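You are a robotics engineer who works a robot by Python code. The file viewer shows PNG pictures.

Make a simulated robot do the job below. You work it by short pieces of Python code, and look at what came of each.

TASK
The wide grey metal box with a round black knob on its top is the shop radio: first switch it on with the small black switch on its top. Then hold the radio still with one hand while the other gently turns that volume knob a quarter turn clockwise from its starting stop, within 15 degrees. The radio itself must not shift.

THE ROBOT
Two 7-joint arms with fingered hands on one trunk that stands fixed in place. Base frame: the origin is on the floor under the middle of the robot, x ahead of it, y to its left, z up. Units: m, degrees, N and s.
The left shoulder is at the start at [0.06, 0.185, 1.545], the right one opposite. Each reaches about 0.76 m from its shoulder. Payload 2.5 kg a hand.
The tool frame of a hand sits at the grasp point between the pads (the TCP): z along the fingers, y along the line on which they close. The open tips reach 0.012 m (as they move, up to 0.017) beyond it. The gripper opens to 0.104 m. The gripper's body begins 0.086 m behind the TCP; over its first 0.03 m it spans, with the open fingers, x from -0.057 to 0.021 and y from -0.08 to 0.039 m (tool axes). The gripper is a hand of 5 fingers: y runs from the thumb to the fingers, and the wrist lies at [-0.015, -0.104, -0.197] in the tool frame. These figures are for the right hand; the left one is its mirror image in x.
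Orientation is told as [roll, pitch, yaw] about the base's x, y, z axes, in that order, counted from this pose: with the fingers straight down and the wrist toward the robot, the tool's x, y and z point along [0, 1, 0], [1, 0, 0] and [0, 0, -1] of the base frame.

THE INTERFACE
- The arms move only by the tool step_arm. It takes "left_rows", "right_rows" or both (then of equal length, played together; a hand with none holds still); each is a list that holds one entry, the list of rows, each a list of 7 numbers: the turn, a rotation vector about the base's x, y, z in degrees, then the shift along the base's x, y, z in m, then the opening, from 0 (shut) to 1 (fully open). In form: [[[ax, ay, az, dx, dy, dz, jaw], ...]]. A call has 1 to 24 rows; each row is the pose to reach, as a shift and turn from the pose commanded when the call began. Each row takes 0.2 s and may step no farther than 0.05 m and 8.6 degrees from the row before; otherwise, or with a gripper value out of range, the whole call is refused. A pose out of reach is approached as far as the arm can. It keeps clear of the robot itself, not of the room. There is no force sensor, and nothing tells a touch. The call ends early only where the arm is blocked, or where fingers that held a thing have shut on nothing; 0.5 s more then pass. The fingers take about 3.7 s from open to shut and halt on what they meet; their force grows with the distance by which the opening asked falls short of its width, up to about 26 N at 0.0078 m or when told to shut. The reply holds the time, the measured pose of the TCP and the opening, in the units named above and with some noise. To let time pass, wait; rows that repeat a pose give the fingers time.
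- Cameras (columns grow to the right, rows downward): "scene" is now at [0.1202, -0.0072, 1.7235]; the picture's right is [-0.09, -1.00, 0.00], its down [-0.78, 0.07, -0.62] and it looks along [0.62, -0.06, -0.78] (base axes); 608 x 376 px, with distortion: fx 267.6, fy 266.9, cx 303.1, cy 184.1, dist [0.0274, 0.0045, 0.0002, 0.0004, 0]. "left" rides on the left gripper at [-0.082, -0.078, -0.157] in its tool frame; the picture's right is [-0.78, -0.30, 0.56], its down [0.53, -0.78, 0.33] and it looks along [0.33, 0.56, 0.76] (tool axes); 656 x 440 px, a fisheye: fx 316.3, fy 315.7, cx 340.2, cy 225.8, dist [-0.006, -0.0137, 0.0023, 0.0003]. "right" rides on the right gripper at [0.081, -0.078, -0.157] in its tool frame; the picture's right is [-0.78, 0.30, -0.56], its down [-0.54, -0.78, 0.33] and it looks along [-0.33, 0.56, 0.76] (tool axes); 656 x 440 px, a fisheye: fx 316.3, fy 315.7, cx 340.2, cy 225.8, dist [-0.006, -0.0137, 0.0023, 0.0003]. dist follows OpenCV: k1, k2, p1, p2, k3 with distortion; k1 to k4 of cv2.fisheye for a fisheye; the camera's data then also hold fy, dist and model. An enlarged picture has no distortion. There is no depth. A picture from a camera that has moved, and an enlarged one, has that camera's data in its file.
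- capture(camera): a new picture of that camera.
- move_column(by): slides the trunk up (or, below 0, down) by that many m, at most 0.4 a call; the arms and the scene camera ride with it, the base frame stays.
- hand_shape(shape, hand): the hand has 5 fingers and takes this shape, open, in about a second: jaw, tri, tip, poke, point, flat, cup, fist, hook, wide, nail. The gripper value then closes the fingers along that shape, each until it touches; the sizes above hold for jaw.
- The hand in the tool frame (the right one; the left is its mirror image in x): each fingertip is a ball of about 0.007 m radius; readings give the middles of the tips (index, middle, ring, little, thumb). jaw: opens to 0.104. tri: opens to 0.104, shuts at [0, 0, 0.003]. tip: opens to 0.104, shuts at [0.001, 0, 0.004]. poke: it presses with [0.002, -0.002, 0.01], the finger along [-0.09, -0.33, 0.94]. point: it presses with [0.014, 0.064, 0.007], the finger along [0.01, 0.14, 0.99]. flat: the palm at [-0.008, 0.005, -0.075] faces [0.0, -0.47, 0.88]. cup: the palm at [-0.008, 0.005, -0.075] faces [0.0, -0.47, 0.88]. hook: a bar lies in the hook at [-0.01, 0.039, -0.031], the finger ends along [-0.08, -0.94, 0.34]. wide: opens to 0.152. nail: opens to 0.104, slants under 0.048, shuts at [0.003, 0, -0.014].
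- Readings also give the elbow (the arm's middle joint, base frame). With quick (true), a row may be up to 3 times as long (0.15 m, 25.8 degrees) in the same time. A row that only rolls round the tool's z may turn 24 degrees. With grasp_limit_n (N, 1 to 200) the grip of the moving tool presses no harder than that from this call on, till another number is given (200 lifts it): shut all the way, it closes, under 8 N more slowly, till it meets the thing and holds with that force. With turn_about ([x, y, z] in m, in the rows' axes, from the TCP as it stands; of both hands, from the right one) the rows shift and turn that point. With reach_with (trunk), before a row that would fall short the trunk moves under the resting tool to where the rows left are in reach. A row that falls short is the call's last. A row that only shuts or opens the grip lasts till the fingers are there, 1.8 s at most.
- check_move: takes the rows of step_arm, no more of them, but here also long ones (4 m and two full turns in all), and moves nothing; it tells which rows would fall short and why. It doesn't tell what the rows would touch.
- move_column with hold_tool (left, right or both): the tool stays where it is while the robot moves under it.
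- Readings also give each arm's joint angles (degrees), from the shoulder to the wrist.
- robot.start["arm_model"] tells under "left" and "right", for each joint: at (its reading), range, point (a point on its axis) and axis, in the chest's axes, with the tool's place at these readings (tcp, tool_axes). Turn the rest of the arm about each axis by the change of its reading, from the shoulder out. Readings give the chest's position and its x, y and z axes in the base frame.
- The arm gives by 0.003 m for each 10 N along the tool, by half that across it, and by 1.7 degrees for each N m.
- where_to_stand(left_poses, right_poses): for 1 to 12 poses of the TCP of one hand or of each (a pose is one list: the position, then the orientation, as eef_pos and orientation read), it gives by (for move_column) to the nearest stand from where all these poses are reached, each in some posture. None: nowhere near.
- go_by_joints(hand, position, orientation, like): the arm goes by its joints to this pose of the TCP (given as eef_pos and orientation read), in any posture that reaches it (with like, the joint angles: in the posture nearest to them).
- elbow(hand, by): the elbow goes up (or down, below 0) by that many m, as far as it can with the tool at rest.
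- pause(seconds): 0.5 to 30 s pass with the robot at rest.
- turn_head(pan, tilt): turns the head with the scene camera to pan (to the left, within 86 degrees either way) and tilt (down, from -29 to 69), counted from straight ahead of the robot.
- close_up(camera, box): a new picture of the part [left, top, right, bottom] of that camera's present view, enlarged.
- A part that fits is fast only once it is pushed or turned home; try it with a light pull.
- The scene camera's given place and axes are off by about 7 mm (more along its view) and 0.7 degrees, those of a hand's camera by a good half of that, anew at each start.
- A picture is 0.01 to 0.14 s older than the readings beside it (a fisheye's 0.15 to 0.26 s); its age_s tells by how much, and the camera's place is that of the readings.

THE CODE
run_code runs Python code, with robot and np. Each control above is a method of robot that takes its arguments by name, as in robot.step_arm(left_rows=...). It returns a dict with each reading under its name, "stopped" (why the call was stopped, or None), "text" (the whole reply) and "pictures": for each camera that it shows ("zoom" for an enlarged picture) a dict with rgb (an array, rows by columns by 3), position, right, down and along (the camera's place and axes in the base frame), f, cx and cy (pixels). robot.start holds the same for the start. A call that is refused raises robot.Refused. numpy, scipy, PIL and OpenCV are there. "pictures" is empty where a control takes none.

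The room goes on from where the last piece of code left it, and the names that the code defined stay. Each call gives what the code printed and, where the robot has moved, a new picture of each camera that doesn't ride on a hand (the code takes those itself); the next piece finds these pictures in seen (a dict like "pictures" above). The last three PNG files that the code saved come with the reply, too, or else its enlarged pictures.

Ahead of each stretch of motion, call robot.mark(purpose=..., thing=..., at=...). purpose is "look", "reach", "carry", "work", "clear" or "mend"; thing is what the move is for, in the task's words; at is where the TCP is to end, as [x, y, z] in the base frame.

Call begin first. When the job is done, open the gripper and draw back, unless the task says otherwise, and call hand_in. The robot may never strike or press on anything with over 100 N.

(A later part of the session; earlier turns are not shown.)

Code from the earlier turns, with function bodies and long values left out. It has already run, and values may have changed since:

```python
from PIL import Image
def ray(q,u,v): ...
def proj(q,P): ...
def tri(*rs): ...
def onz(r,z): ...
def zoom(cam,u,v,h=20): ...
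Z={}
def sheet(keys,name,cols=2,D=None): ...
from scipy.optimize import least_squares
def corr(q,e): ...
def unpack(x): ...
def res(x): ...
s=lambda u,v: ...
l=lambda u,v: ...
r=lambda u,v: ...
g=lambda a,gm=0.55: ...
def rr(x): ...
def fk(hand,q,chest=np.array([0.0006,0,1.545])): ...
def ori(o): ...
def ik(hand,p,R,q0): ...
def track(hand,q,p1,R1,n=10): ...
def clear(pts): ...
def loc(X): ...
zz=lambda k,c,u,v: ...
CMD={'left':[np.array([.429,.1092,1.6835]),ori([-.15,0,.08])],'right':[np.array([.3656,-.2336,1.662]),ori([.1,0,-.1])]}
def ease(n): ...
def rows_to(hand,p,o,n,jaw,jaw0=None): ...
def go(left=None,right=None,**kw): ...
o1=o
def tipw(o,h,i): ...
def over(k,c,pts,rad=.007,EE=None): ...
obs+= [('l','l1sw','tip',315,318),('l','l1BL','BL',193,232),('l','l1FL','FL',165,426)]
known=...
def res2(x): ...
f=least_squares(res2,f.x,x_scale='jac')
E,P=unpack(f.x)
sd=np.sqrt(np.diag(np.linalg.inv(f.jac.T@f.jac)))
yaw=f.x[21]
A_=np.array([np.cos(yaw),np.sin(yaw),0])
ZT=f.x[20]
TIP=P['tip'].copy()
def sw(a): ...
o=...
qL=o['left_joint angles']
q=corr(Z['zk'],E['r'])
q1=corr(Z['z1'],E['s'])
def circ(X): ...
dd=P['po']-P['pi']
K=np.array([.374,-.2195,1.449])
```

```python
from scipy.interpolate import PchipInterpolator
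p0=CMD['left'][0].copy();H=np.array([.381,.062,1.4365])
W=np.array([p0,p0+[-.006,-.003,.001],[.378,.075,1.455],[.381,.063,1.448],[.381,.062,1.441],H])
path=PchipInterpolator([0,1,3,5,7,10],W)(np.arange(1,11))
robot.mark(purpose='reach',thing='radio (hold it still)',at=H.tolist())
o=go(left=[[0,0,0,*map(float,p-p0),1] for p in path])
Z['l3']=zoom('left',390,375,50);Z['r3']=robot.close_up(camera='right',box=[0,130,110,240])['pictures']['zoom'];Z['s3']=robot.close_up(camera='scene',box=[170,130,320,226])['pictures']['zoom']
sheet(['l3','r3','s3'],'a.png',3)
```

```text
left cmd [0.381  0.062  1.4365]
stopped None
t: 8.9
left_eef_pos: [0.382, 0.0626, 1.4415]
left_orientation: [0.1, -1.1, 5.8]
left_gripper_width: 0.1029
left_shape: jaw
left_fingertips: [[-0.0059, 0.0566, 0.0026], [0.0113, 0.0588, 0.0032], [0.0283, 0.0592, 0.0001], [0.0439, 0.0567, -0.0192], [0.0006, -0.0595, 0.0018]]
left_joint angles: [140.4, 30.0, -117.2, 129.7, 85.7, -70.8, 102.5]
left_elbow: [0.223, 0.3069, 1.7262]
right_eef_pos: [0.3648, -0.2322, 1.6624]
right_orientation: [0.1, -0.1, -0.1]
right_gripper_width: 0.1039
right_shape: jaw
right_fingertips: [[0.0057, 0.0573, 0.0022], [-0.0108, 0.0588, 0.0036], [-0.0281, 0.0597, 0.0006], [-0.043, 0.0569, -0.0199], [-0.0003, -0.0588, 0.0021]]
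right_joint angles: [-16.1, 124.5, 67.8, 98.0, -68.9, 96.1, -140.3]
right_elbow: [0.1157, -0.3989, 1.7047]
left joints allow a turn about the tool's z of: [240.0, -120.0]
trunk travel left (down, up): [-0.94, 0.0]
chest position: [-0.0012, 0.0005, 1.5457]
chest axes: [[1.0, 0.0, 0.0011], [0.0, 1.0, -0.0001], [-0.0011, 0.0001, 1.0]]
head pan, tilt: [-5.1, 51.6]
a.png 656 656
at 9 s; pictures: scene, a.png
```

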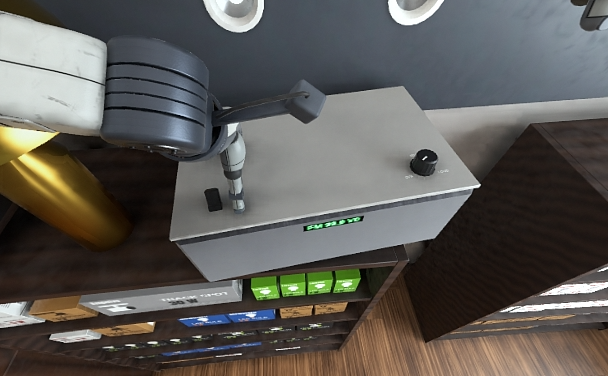

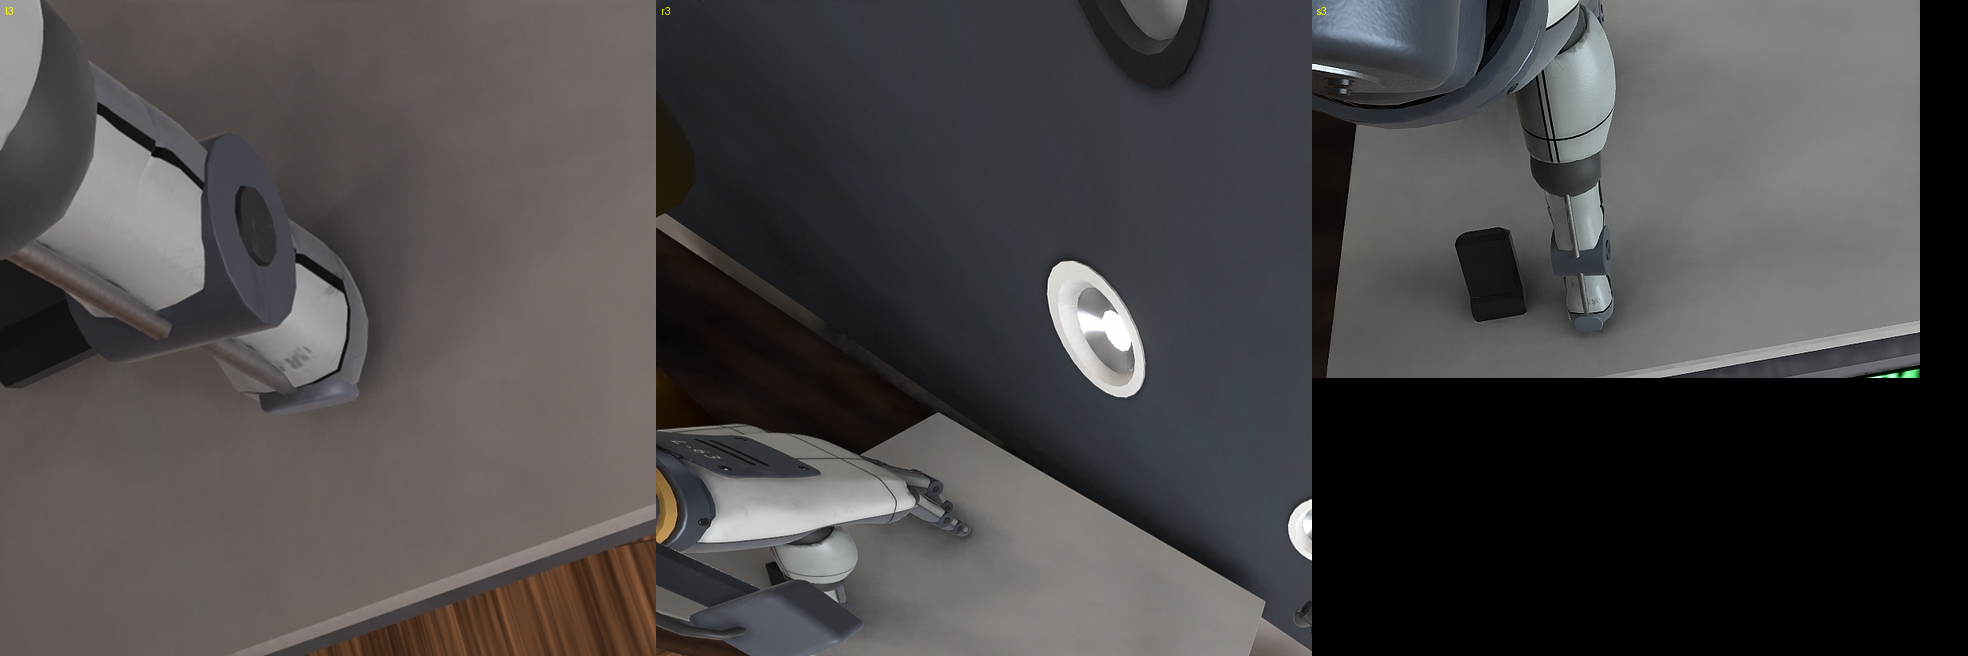

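```python
K=np.array([.374,-.2198,1.450])
robot.mark(purpose='reach',thing='volume knob',at=K.tolist())
o=robot.hand_shape(shape='tri',hand='right');print(o['right_fingertips'],o['left_eef_pos'])
o=go(right=rows_to('right',[K[0],K[1],1.487],[0,0,28],9,.55,1));o4=o
R1=robot.capture(camera='right')['pictures']['right']
Image.fromarray(R1['rgb']).resize((1312,880),Image.LANCZOS).save('a.png')
uv=proj(corr(R1,E['r']),K)[0];print(uv)
Z['r4']=zoom('right',*uv,65)
D={'a':over('r4','r',[tipw(o4,'right',i) for i in (0,1,4)]),'b':over('r4','r',[P[k] for k in('pi','po','O1','O2')],.001)}
sheet(['a','b'],'b.png',2,D)
```

```text
[[0.0082, 0.0585, 0.003], [-0.0088, 0.0591, 0.004], [-0.0249, -0.0068, -0.0513], [-0.0361, -0.009, -0.0554], [-0.0003, -0.0588, 0.0021]] [0.3817, 0.0627, 1.4419]
right cmd [ 0.374  -0.2198  1.487 ]
stopped None
t: 12.8
left_eef_pos: [0.3822, 0.0629, 1.4417]
left_orientation: [0.2, -1.1, 5.9]
left_gripper_width: 0.0962
left_shape: jaw
left_fingertips: [[-0.0059, 0.0566, 0.0026], [0.0107, 0.058, 0.0042], [0.0283, 0.0592, 0.0001], [0.0439, 0.0567, -0.0192], [-0.0007, -0.0564, 0.0029]]
left_joint angles: [140.5, 30.0, -117.2, 129.7, 85.7, -70.9, 102.5]
left_elbow: [0.2192, 0.3037, 1.7245]
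right_eef_pos: [0.3747, -0.219, 1.4877]
right_orientation: [0.0, -0.2, 27.7]
right_gripper_width: 0.0559
right_shape: tri
right_fingertips: [[0.0076, 0.0358, 0.0044], [-0.0089, 0.0357, 0.0044], [-0.0249, -0.0076, -0.0551], [-0.0362, -0.008, -0.0622], [0.0001, -0.0363, 0.0027]]
right_joint angles: [-28.6, 101.9, 56.8, 123.9, -76.5, 70.8, -161.7]
right_elbow: [0.1017, -0.4487, 1.5998]
right joints allow a turn about the tool's z of: [130.0, 0.0]
trunk travel left (down, up): [-0.94, 0.0]
chest position: [-0.0011, 0.0004, 1.5456]
chest axes: [[1.0, 0.0, 0.0009], [0.0, 1.0, 0.0], [-0.0009, 0.0, 1.0]]
head pan, tilt: [-5.1, 51.6]
[310.4374 296.8276]
r4 [502.9934   4.5736]
r4 [589.5205  64.6065]
r4 [379.9308 525.5764]
r4 [344.6429 289.5966]
r4 [284.9552 264.6777]
r4 [ 92.4781 231.8599]
r4 [325.7906 507.799 ]
b.png 656 656
at 15 s; pictures: scene, a.png, b.png
```

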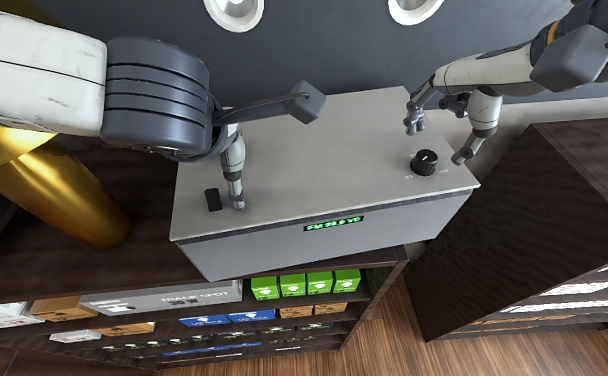

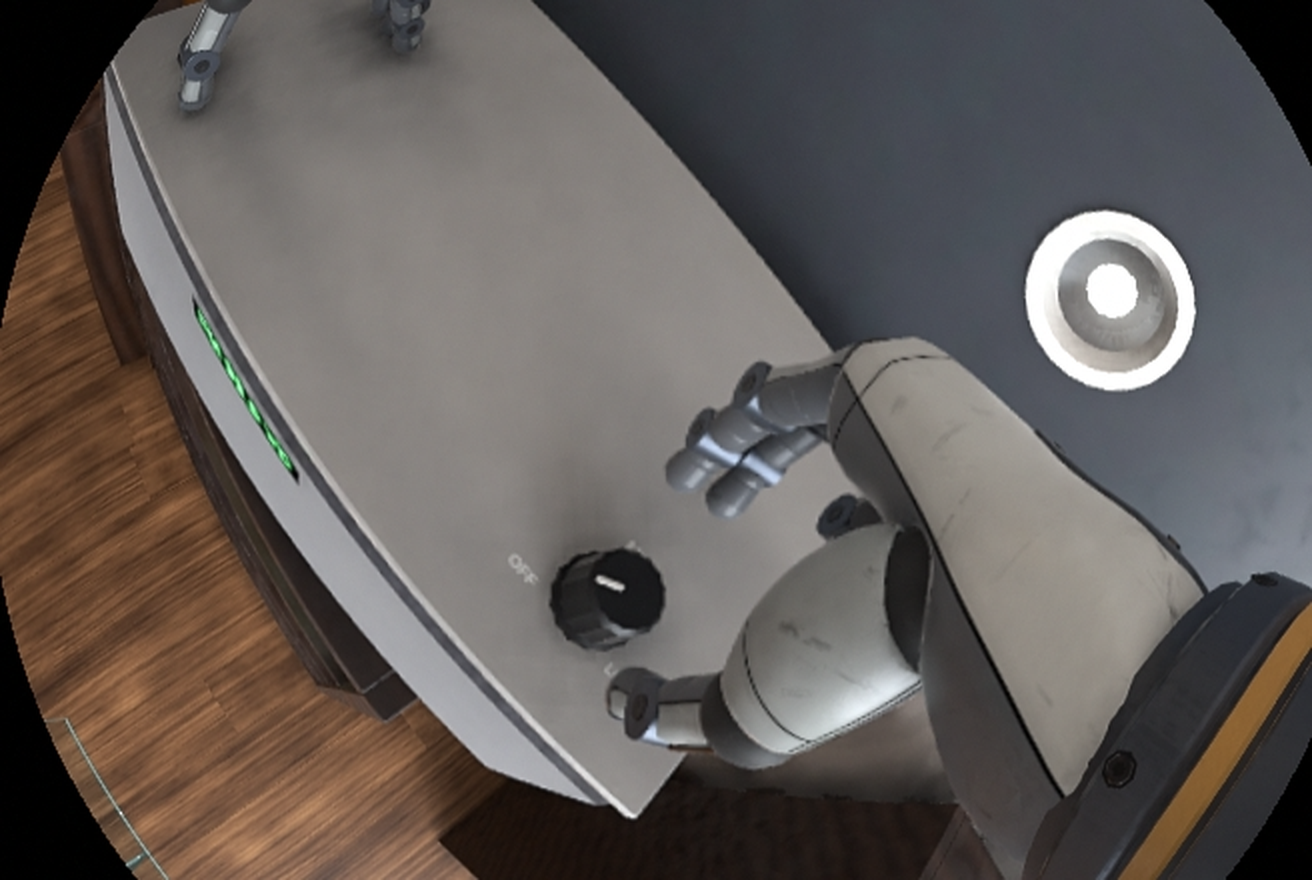

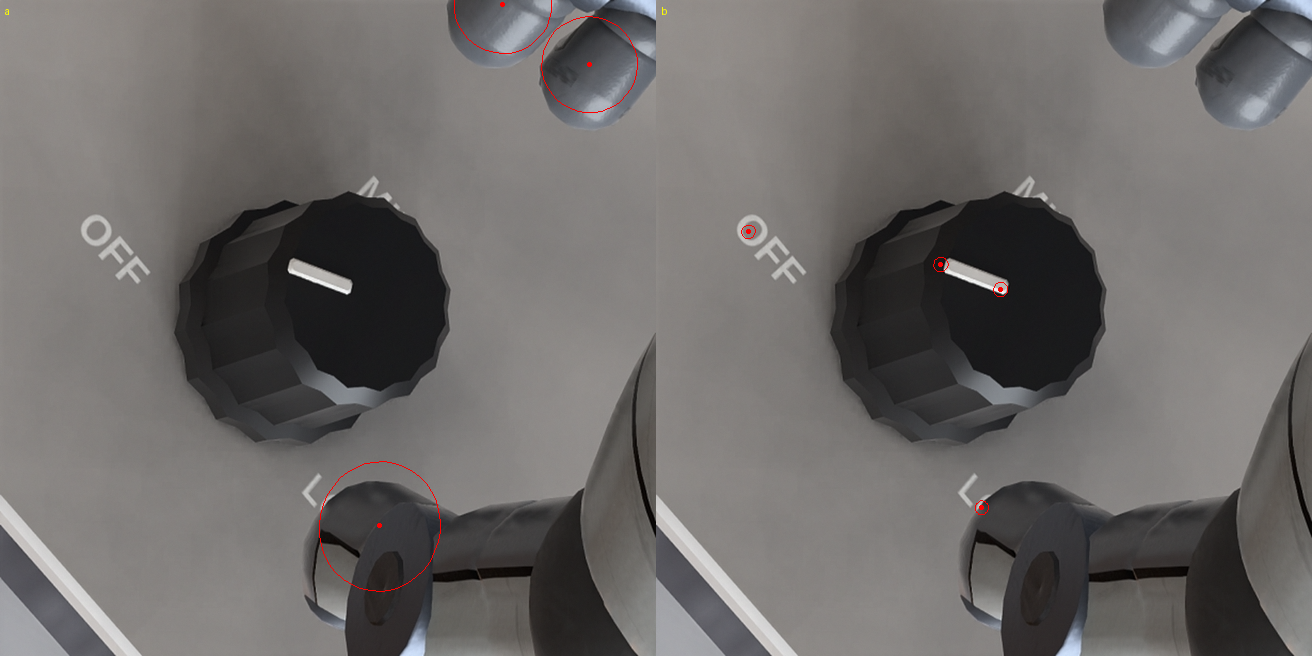

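```python
K=np.array([.374,-.2205,1.4492])
robot.mark(purpose='reach',thing='volume knob',at=K.tolist())
rw=rows_to('right',K,[0,0,28],5,.48,.55)
rw+=[rw[-1][:6]+[0.0]]
o=go(right=rw,grasp_limit_n=10);o5=o
R2=robot.capture(camera='right');print({k:v for k,v in R2.items() if k in('t','left_eef_pos','left_gripper_width','right_eef_pos','right_orientation','right_gripper_width','right_fingertips')})
R2=R2['pictures']['right']
uv=proj(corr(R2,E['r']),K)[0];print(uv)
Z['r5']=zoom('right',*uv,65);Z['s5']=robot.close_up(camera='scene',box=[385,135,465,190])['pictures']['zoom']
sheet(['r5','s5'],'b.png',2)
```

```text
right cmd [ 0.374  -0.2205  1.4492]
stopped None
t: 18.3
left_eef_pos: [0.3816, 0.0618, 1.443]
left_orientation: [0.1, -1.3, 5.9]
left_gripper_width: 0.0966
left_shape: jaw
left_fingertips: [[-0.0059, 0.0566, 0.0026], [0.0107, 0.058, 0.0042], [0.0283, 0.0592, 0.0001], [0.0439, 0.0567, -0.0192], [-0.0007, -0.0564, 0.0029]]
left_joint angles: [140.5, 30.0, -117.2, 129.8, 85.6, -70.9, 102.6]
left_elbow: [0.2192, 0.3037, 1.7245]
right_eef_pos: [0.3749, -0.2203, 1.4515]
right_orientation: [-0.1, -0.3, 27.7]
right_gripper_width: 0.0252
right_shape: tri
right_fingertips: [[0.0094, 0.0199, 0.0035], [-0.0095, 0.0201, 0.0043], [-0.0248, -0.0074, -0.0588], [-0.0364, -0.0073, -0.0656], [0.0003, -0.0208, 0.0027]]
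right_joint angles: [-31.3, 98.5, 52.8, 127.9, -82.6, 66.5, -160.8]
right_elbow: [0.0963, -0.4495, 1.5853]
right joints allow a turn about the tool's z of: [140.0, 0.0]
trunk travel left (down, up): [-0.94, 0.0]
chest position: [-0.0011, 0.0005, 1.5457]
chest axes: [[1.0, 0.0, 0.001], [0.0, 1.0, 0.0], [-0.001, 0.0, 1.0]]
head pan, tilt: [-5.1, 51.6]
{}
[342.1713 287.2597]
b.png 656 656
at 19 s; pictures: scene, b.png
```

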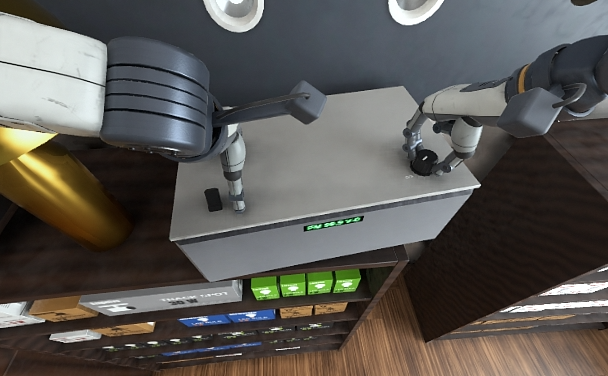

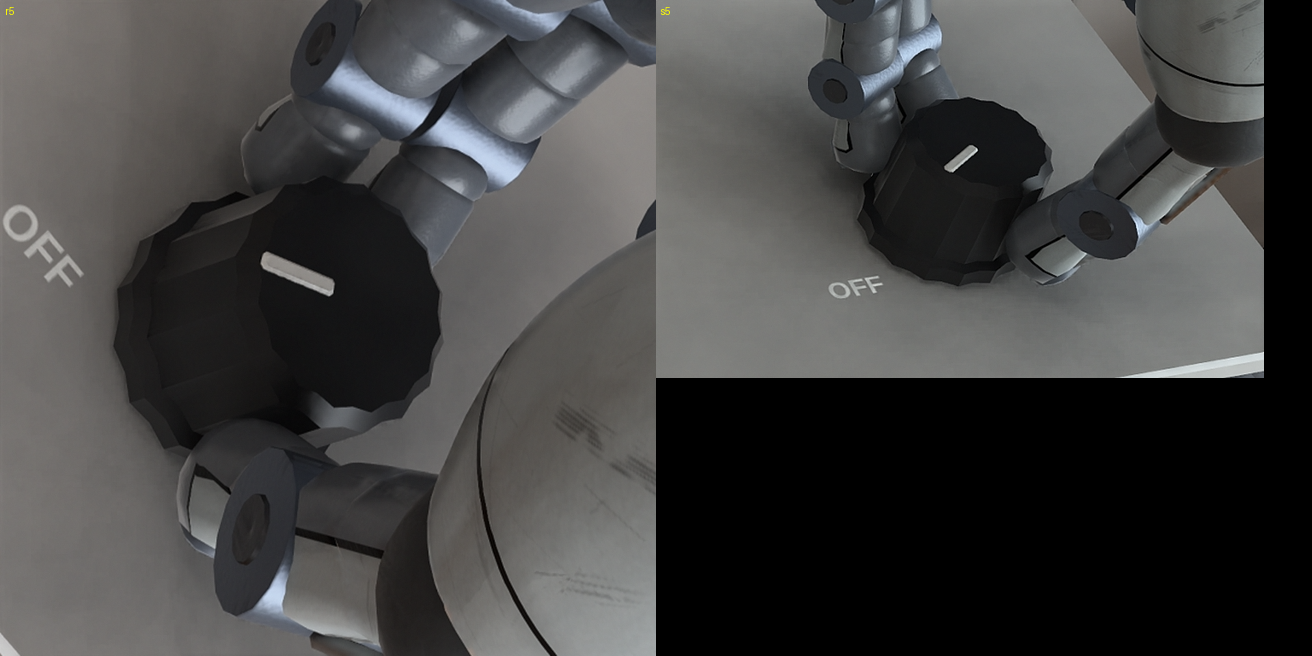

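```python
robot.mark(purpose='work',thing='volume knob',at=K.tolist())
o=go(right=rows_to('right',K,[0,0,-63],18,0.0));o6=o
Z['r6']=zoom('right',342,287,65);Z['s6']=robot.close_up(camera='scene',box=[385,135,465,190])['pictures']['zoom']
Z['d6']=robot.close_up(camera='scene',box=[295,200,375,250])['pictures']['zoom']
sheet(['r6','s6','d6'],'b.png',3)
```

```text
right cmd [ 0.374  -0.2205  1.4492]
stopped None
t: 23.2
left_eef_pos: [0.3818, 0.063, 1.4422]
left_orientation: [0.1, -1.2, 5.8]
left_gripper_width: 0.1
left_shape: jaw
left_fingertips: [[-0.0059, 0.0566, 0.0026], [0.0106, 0.0607, 0.0046], [0.0283, 0.0592, 0.0001], [0.0439, 0.0567, -0.0192], [-0.0005, -0.0597, 0.0005]]
left_joint angles: [140.5, 30.0, -117.2, 129.8, 85.6, -70.8, 102.4]
left_elbow: [0.2207, 0.306, 1.7269]
right_eef_pos: [0.3739, -0.2193, 1.4507]
right_orientation: [0.0, -0.2, -63.1]
right_gripper_width: 0.0253
right_shape: tri
right_fingertips: [[0.0094, 0.0197, 0.0038], [-0.0098, 0.0182, 0.0044], [-0.0249, -0.0034, -0.0648], [-0.0365, -0.0053, -0.0712], [0.0, -0.0216, 0.0037]]
right_joint angles: [-37.7, 136.9, 55.1, 125.3, -85.3, 99.5, -49.4]
right_elbow: [0.1977, -0.3565, 1.7038]
right joints allow a turn about the tool's z of: [50.0, -90.0]
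trunk travel left (down, up): [-0.94, 0.0]
chest position: [-0.0025, 0.0003, 1.5455]
chest axes: [[1.0, 0.0, 0.0016], [0.0, 1.0, -0.0002], [-0.0016, 0.0002, 1.0]]
head pan, tilt: [-5.1, 51.6]
b.png 656 656
at 23 s; pictures: scene, b.png
```

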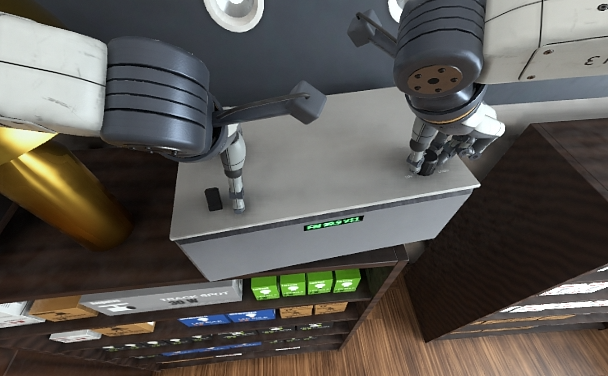

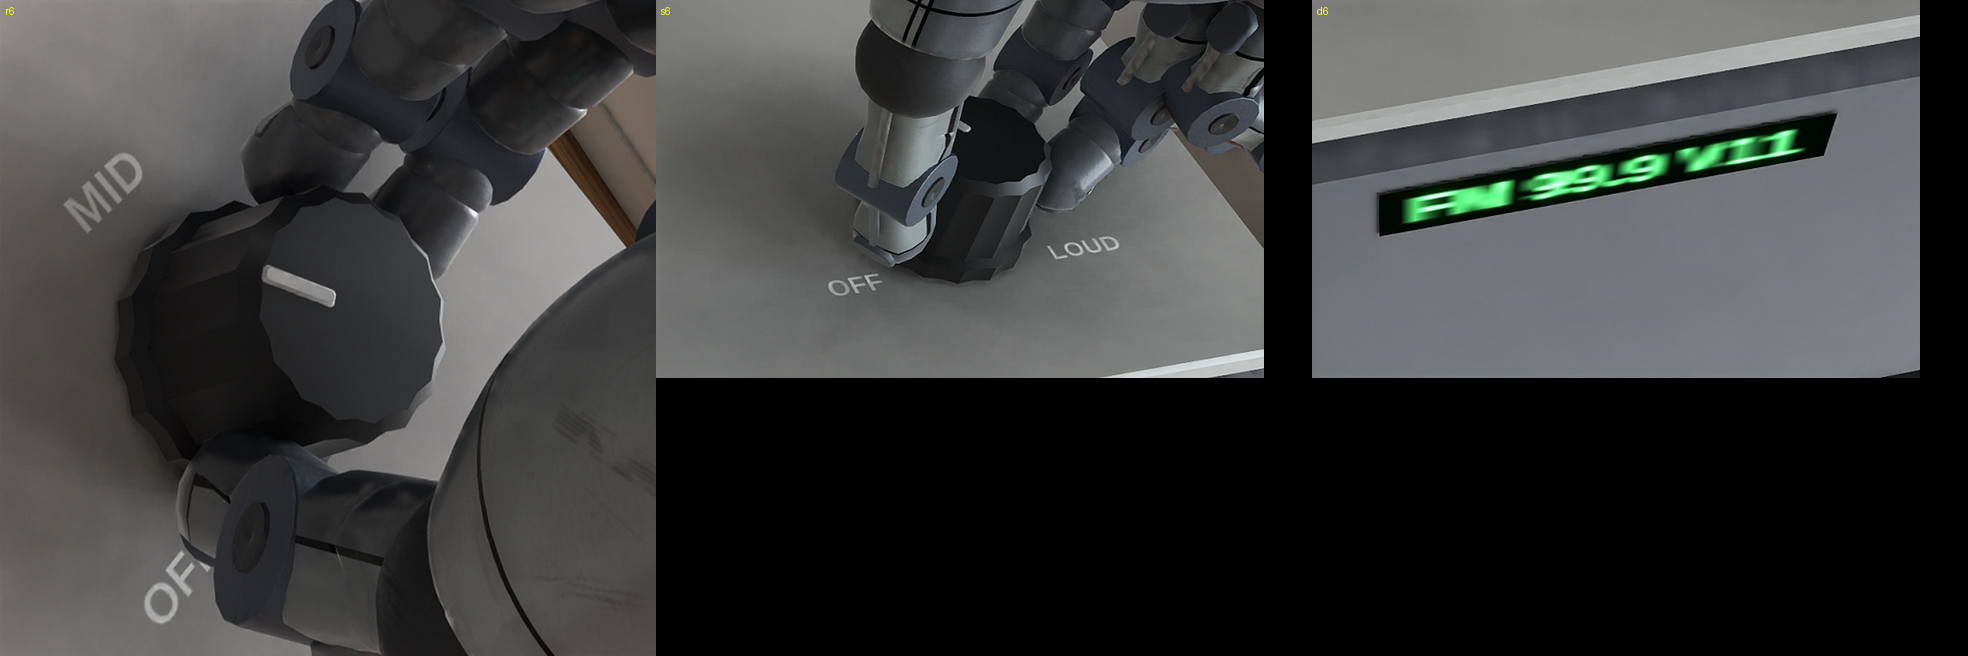

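```python
def pang(k,c,a,b):
    q=corr(Z[k],E[c]);d=onz(ray(q,*b),1.4558)-onz(ray(q,*a),1.4558);return np.degrees(np.arctan2(d[1],d[0]))
a0=pang('r5','r',(334,288),(262,260));a1=pang('r6','r',(335,299),(263,273));print(a0,a1,a0-a1)
assert abs(a0-a1-90)<8
up=K+[-.005,-.02,.10]
robot.mark(purpose='clear',thing='volume knob',at=up.tolist())
rw=[[0,0,0,0,0,0,.55]]+[[0,0,0,float(-.005*k*k),float(-.02*k*k),float(.10*k),float(.55+.45*k)] for k in ease(7)]
o=go(right=rw)
if not o['stopped']:
    upL=np.array([.372,.066,1.54])
    robot.mark(purpose='clear',thing='radio',at=upL.tolist())
    o=go(left=[[0,0,0,float(-.009*k*k),float(.004*k*k),float((upL[2]-CMD['left'][0][2])*k),1] for k in ease(7)])
Z['s7']=robot.close_up(camera='scene',box=[385,135,465,190])['pictures']['zoom']
Z['d7']=robot.close_up(camera='scene',box=[170,160,380,260])['pictures']['zoom']
Z['FL7']=zoom('scene',169,240,30);Z['FR7']=zoom('scene',481,185,30)
R3=robot.capture(camera='right')['pictures']['right'];Z['r7']=zoom('right',*proj(corr(R3,E['r']),K)[0],55)
sheet(['s7','d7','FL7','FR7'],'a.png',2);sheet(['r7'],'b.png',1)
```

```text
127.56770810148325 37.94111319461714 89.6265949068661
right cmd [ 0.369  -0.2405  1.5492]
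stopped None
t: 26.1
left_eef_pos: [0.3826, 0.0623, 1.4423]
left_orientation: [0.0, -1.2, 5.9]
left_gripper_width: 0.0973
left_shape: jaw
left_fingertips: [[-0.0059, 0.0566, 0.0026], [0.0107, 0.0592, 0.0044], [0.0283, 0.0592, 0.0001], [0.0439, 0.0567, -0.0192], [-0.0003, -0.0593, 0.0016]]
left_joint angles: [140.5, 30.0, -117.2, 129.8, 85.5, -70.8, 102.6]
left_elbow: [0.221, 0.3043, 1.7269]
right_eef_pos: [0.3677, -0.24, 1.5504]
right_orientation: [0.1, -0.1, -63.1]
right_gripper_width: 0.097
right_shape: tri
right_fingertips: [[0.0086, 0.0583, 0.0042], [-0.0088, 0.0593, 0.0038], [-0.0247, -0.0076, -0.0553], [-0.035, -0.0084, -0.0619], [0.0002, -0.06, 0.0016]]
right_joint angles: [-24.2, 135.5, 57.2, 114.3, -77.3, 108.2, -66.3]
right_elbow: [0.1545, -0.362, 1.7275]
right joints allow a turn about the tool's z of: [30.0, -90.0]
trunk travel left (down, up): [-0.94, 0.0]
chest position: [-0.001, -0.0002, 1.5454]
chest axes: [[1.0, 0.0, 0.001], [0.0, 1.0, 0.0001], [-0.001, -0.0001, 1.0]]
head pan, tilt: [-5.1, 51.6]
left cmd [0.372 0.066 1.54 ]
stopped None
t: 28.3
left_eef_pos: [0.3708, 0.0676, 1.5414]
left_orientation: [0.0, 0.1, 5.8]
left_gripper_width: 0.0973
left_shape: jaw
left_fingertips: [[-0.0059, 0.0566, 0.0026], [0.0107, 0.0592, 0.0044], [0.0283, 0.0592, 0.0001], [0.0439, 0.0567, -0.0192], [-0.0003, -0.0593, 0.0016]]
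left_joint angles: [149.4, 33.5, -108.0, 118.7, 103.8, -80.4, 85.2]
left_elbow: [0.185, 0.3177, 1.7469]
right_eef_pos: [0.3694, -0.2391, 1.5497]
right_orientation: [-0.1, 0.0, -62.9]
right_gripper_width: 0.097
right_shape: tri
right_fingertips: [[0.0086, 0.0583, 0.0042], [-0.0088, 0.0593, 0.0038], [-0.0247, -0.0076, -0.0553], [-0.035, -0.0084, -0.0619], [-0.0007, -0.0597, 0.001]]
right_joint angles: [-24.3, 135.6, 57.2, 114.2, -77.3, 108.2, -66.3]
right_elbow: [0.1545, -0.362, 1.7275]
left joints allow a turn about the tool's z of: [170.0, -110.0]
trunk travel left (down, up): [-0.94, 0.0]
chest position: [-0.0002, -0.0008, 1.5448]
chest axes: [[1.0, 0.0, 0.0], [0.0, 1.0, 0.0001], [0.0, -0.0001, 1.0]]
head pan, tilt: [-5.1, 51.6]
a.png 608 378
b.png 656 656
at 32 s; pictures: scene, a.png, b.png
```

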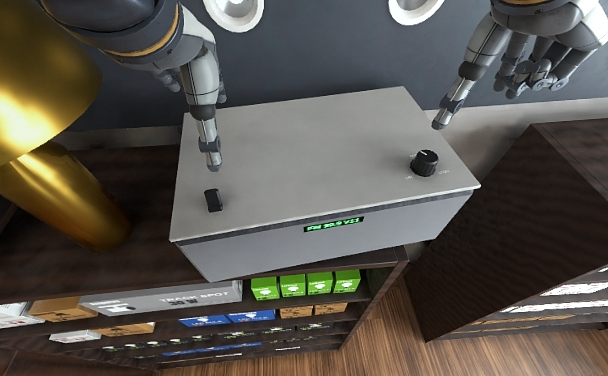

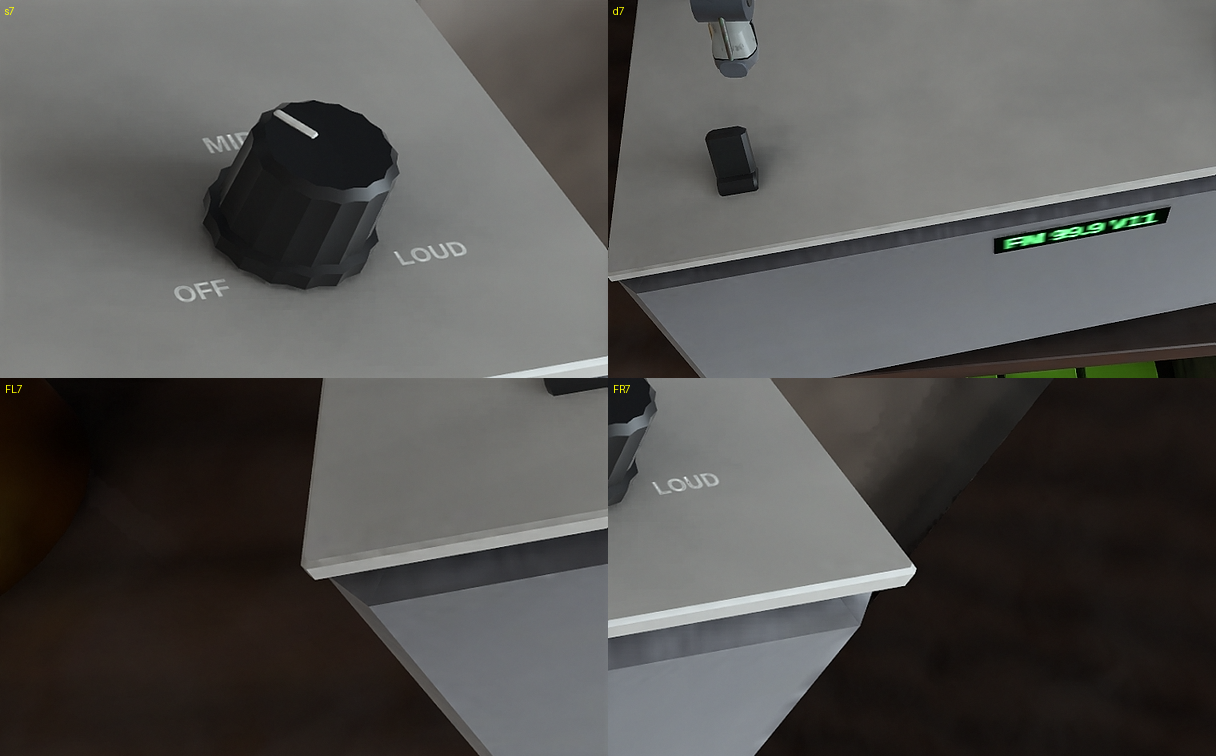

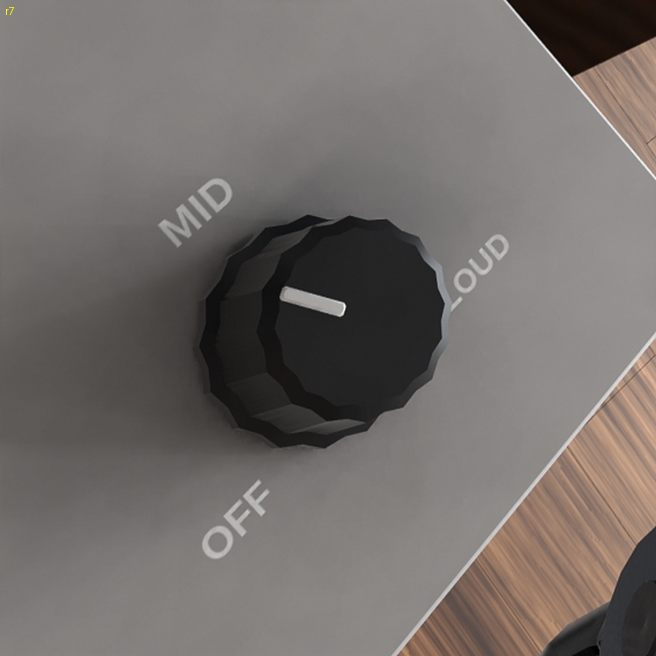

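```python
print(pang('z1','s',(320,150),(294,171))-pang('s7','s',(317,136),(275,112)), pang('zk','r',(366,294),(314,303))-pang('r7','r',(345,310),(281,293)))
```

```text
86.34983361737031 87.64059277769027
at 32 s; pictures: none, as the robot has not moved
```

Request:
hand_in()

```text
Handed in.
```

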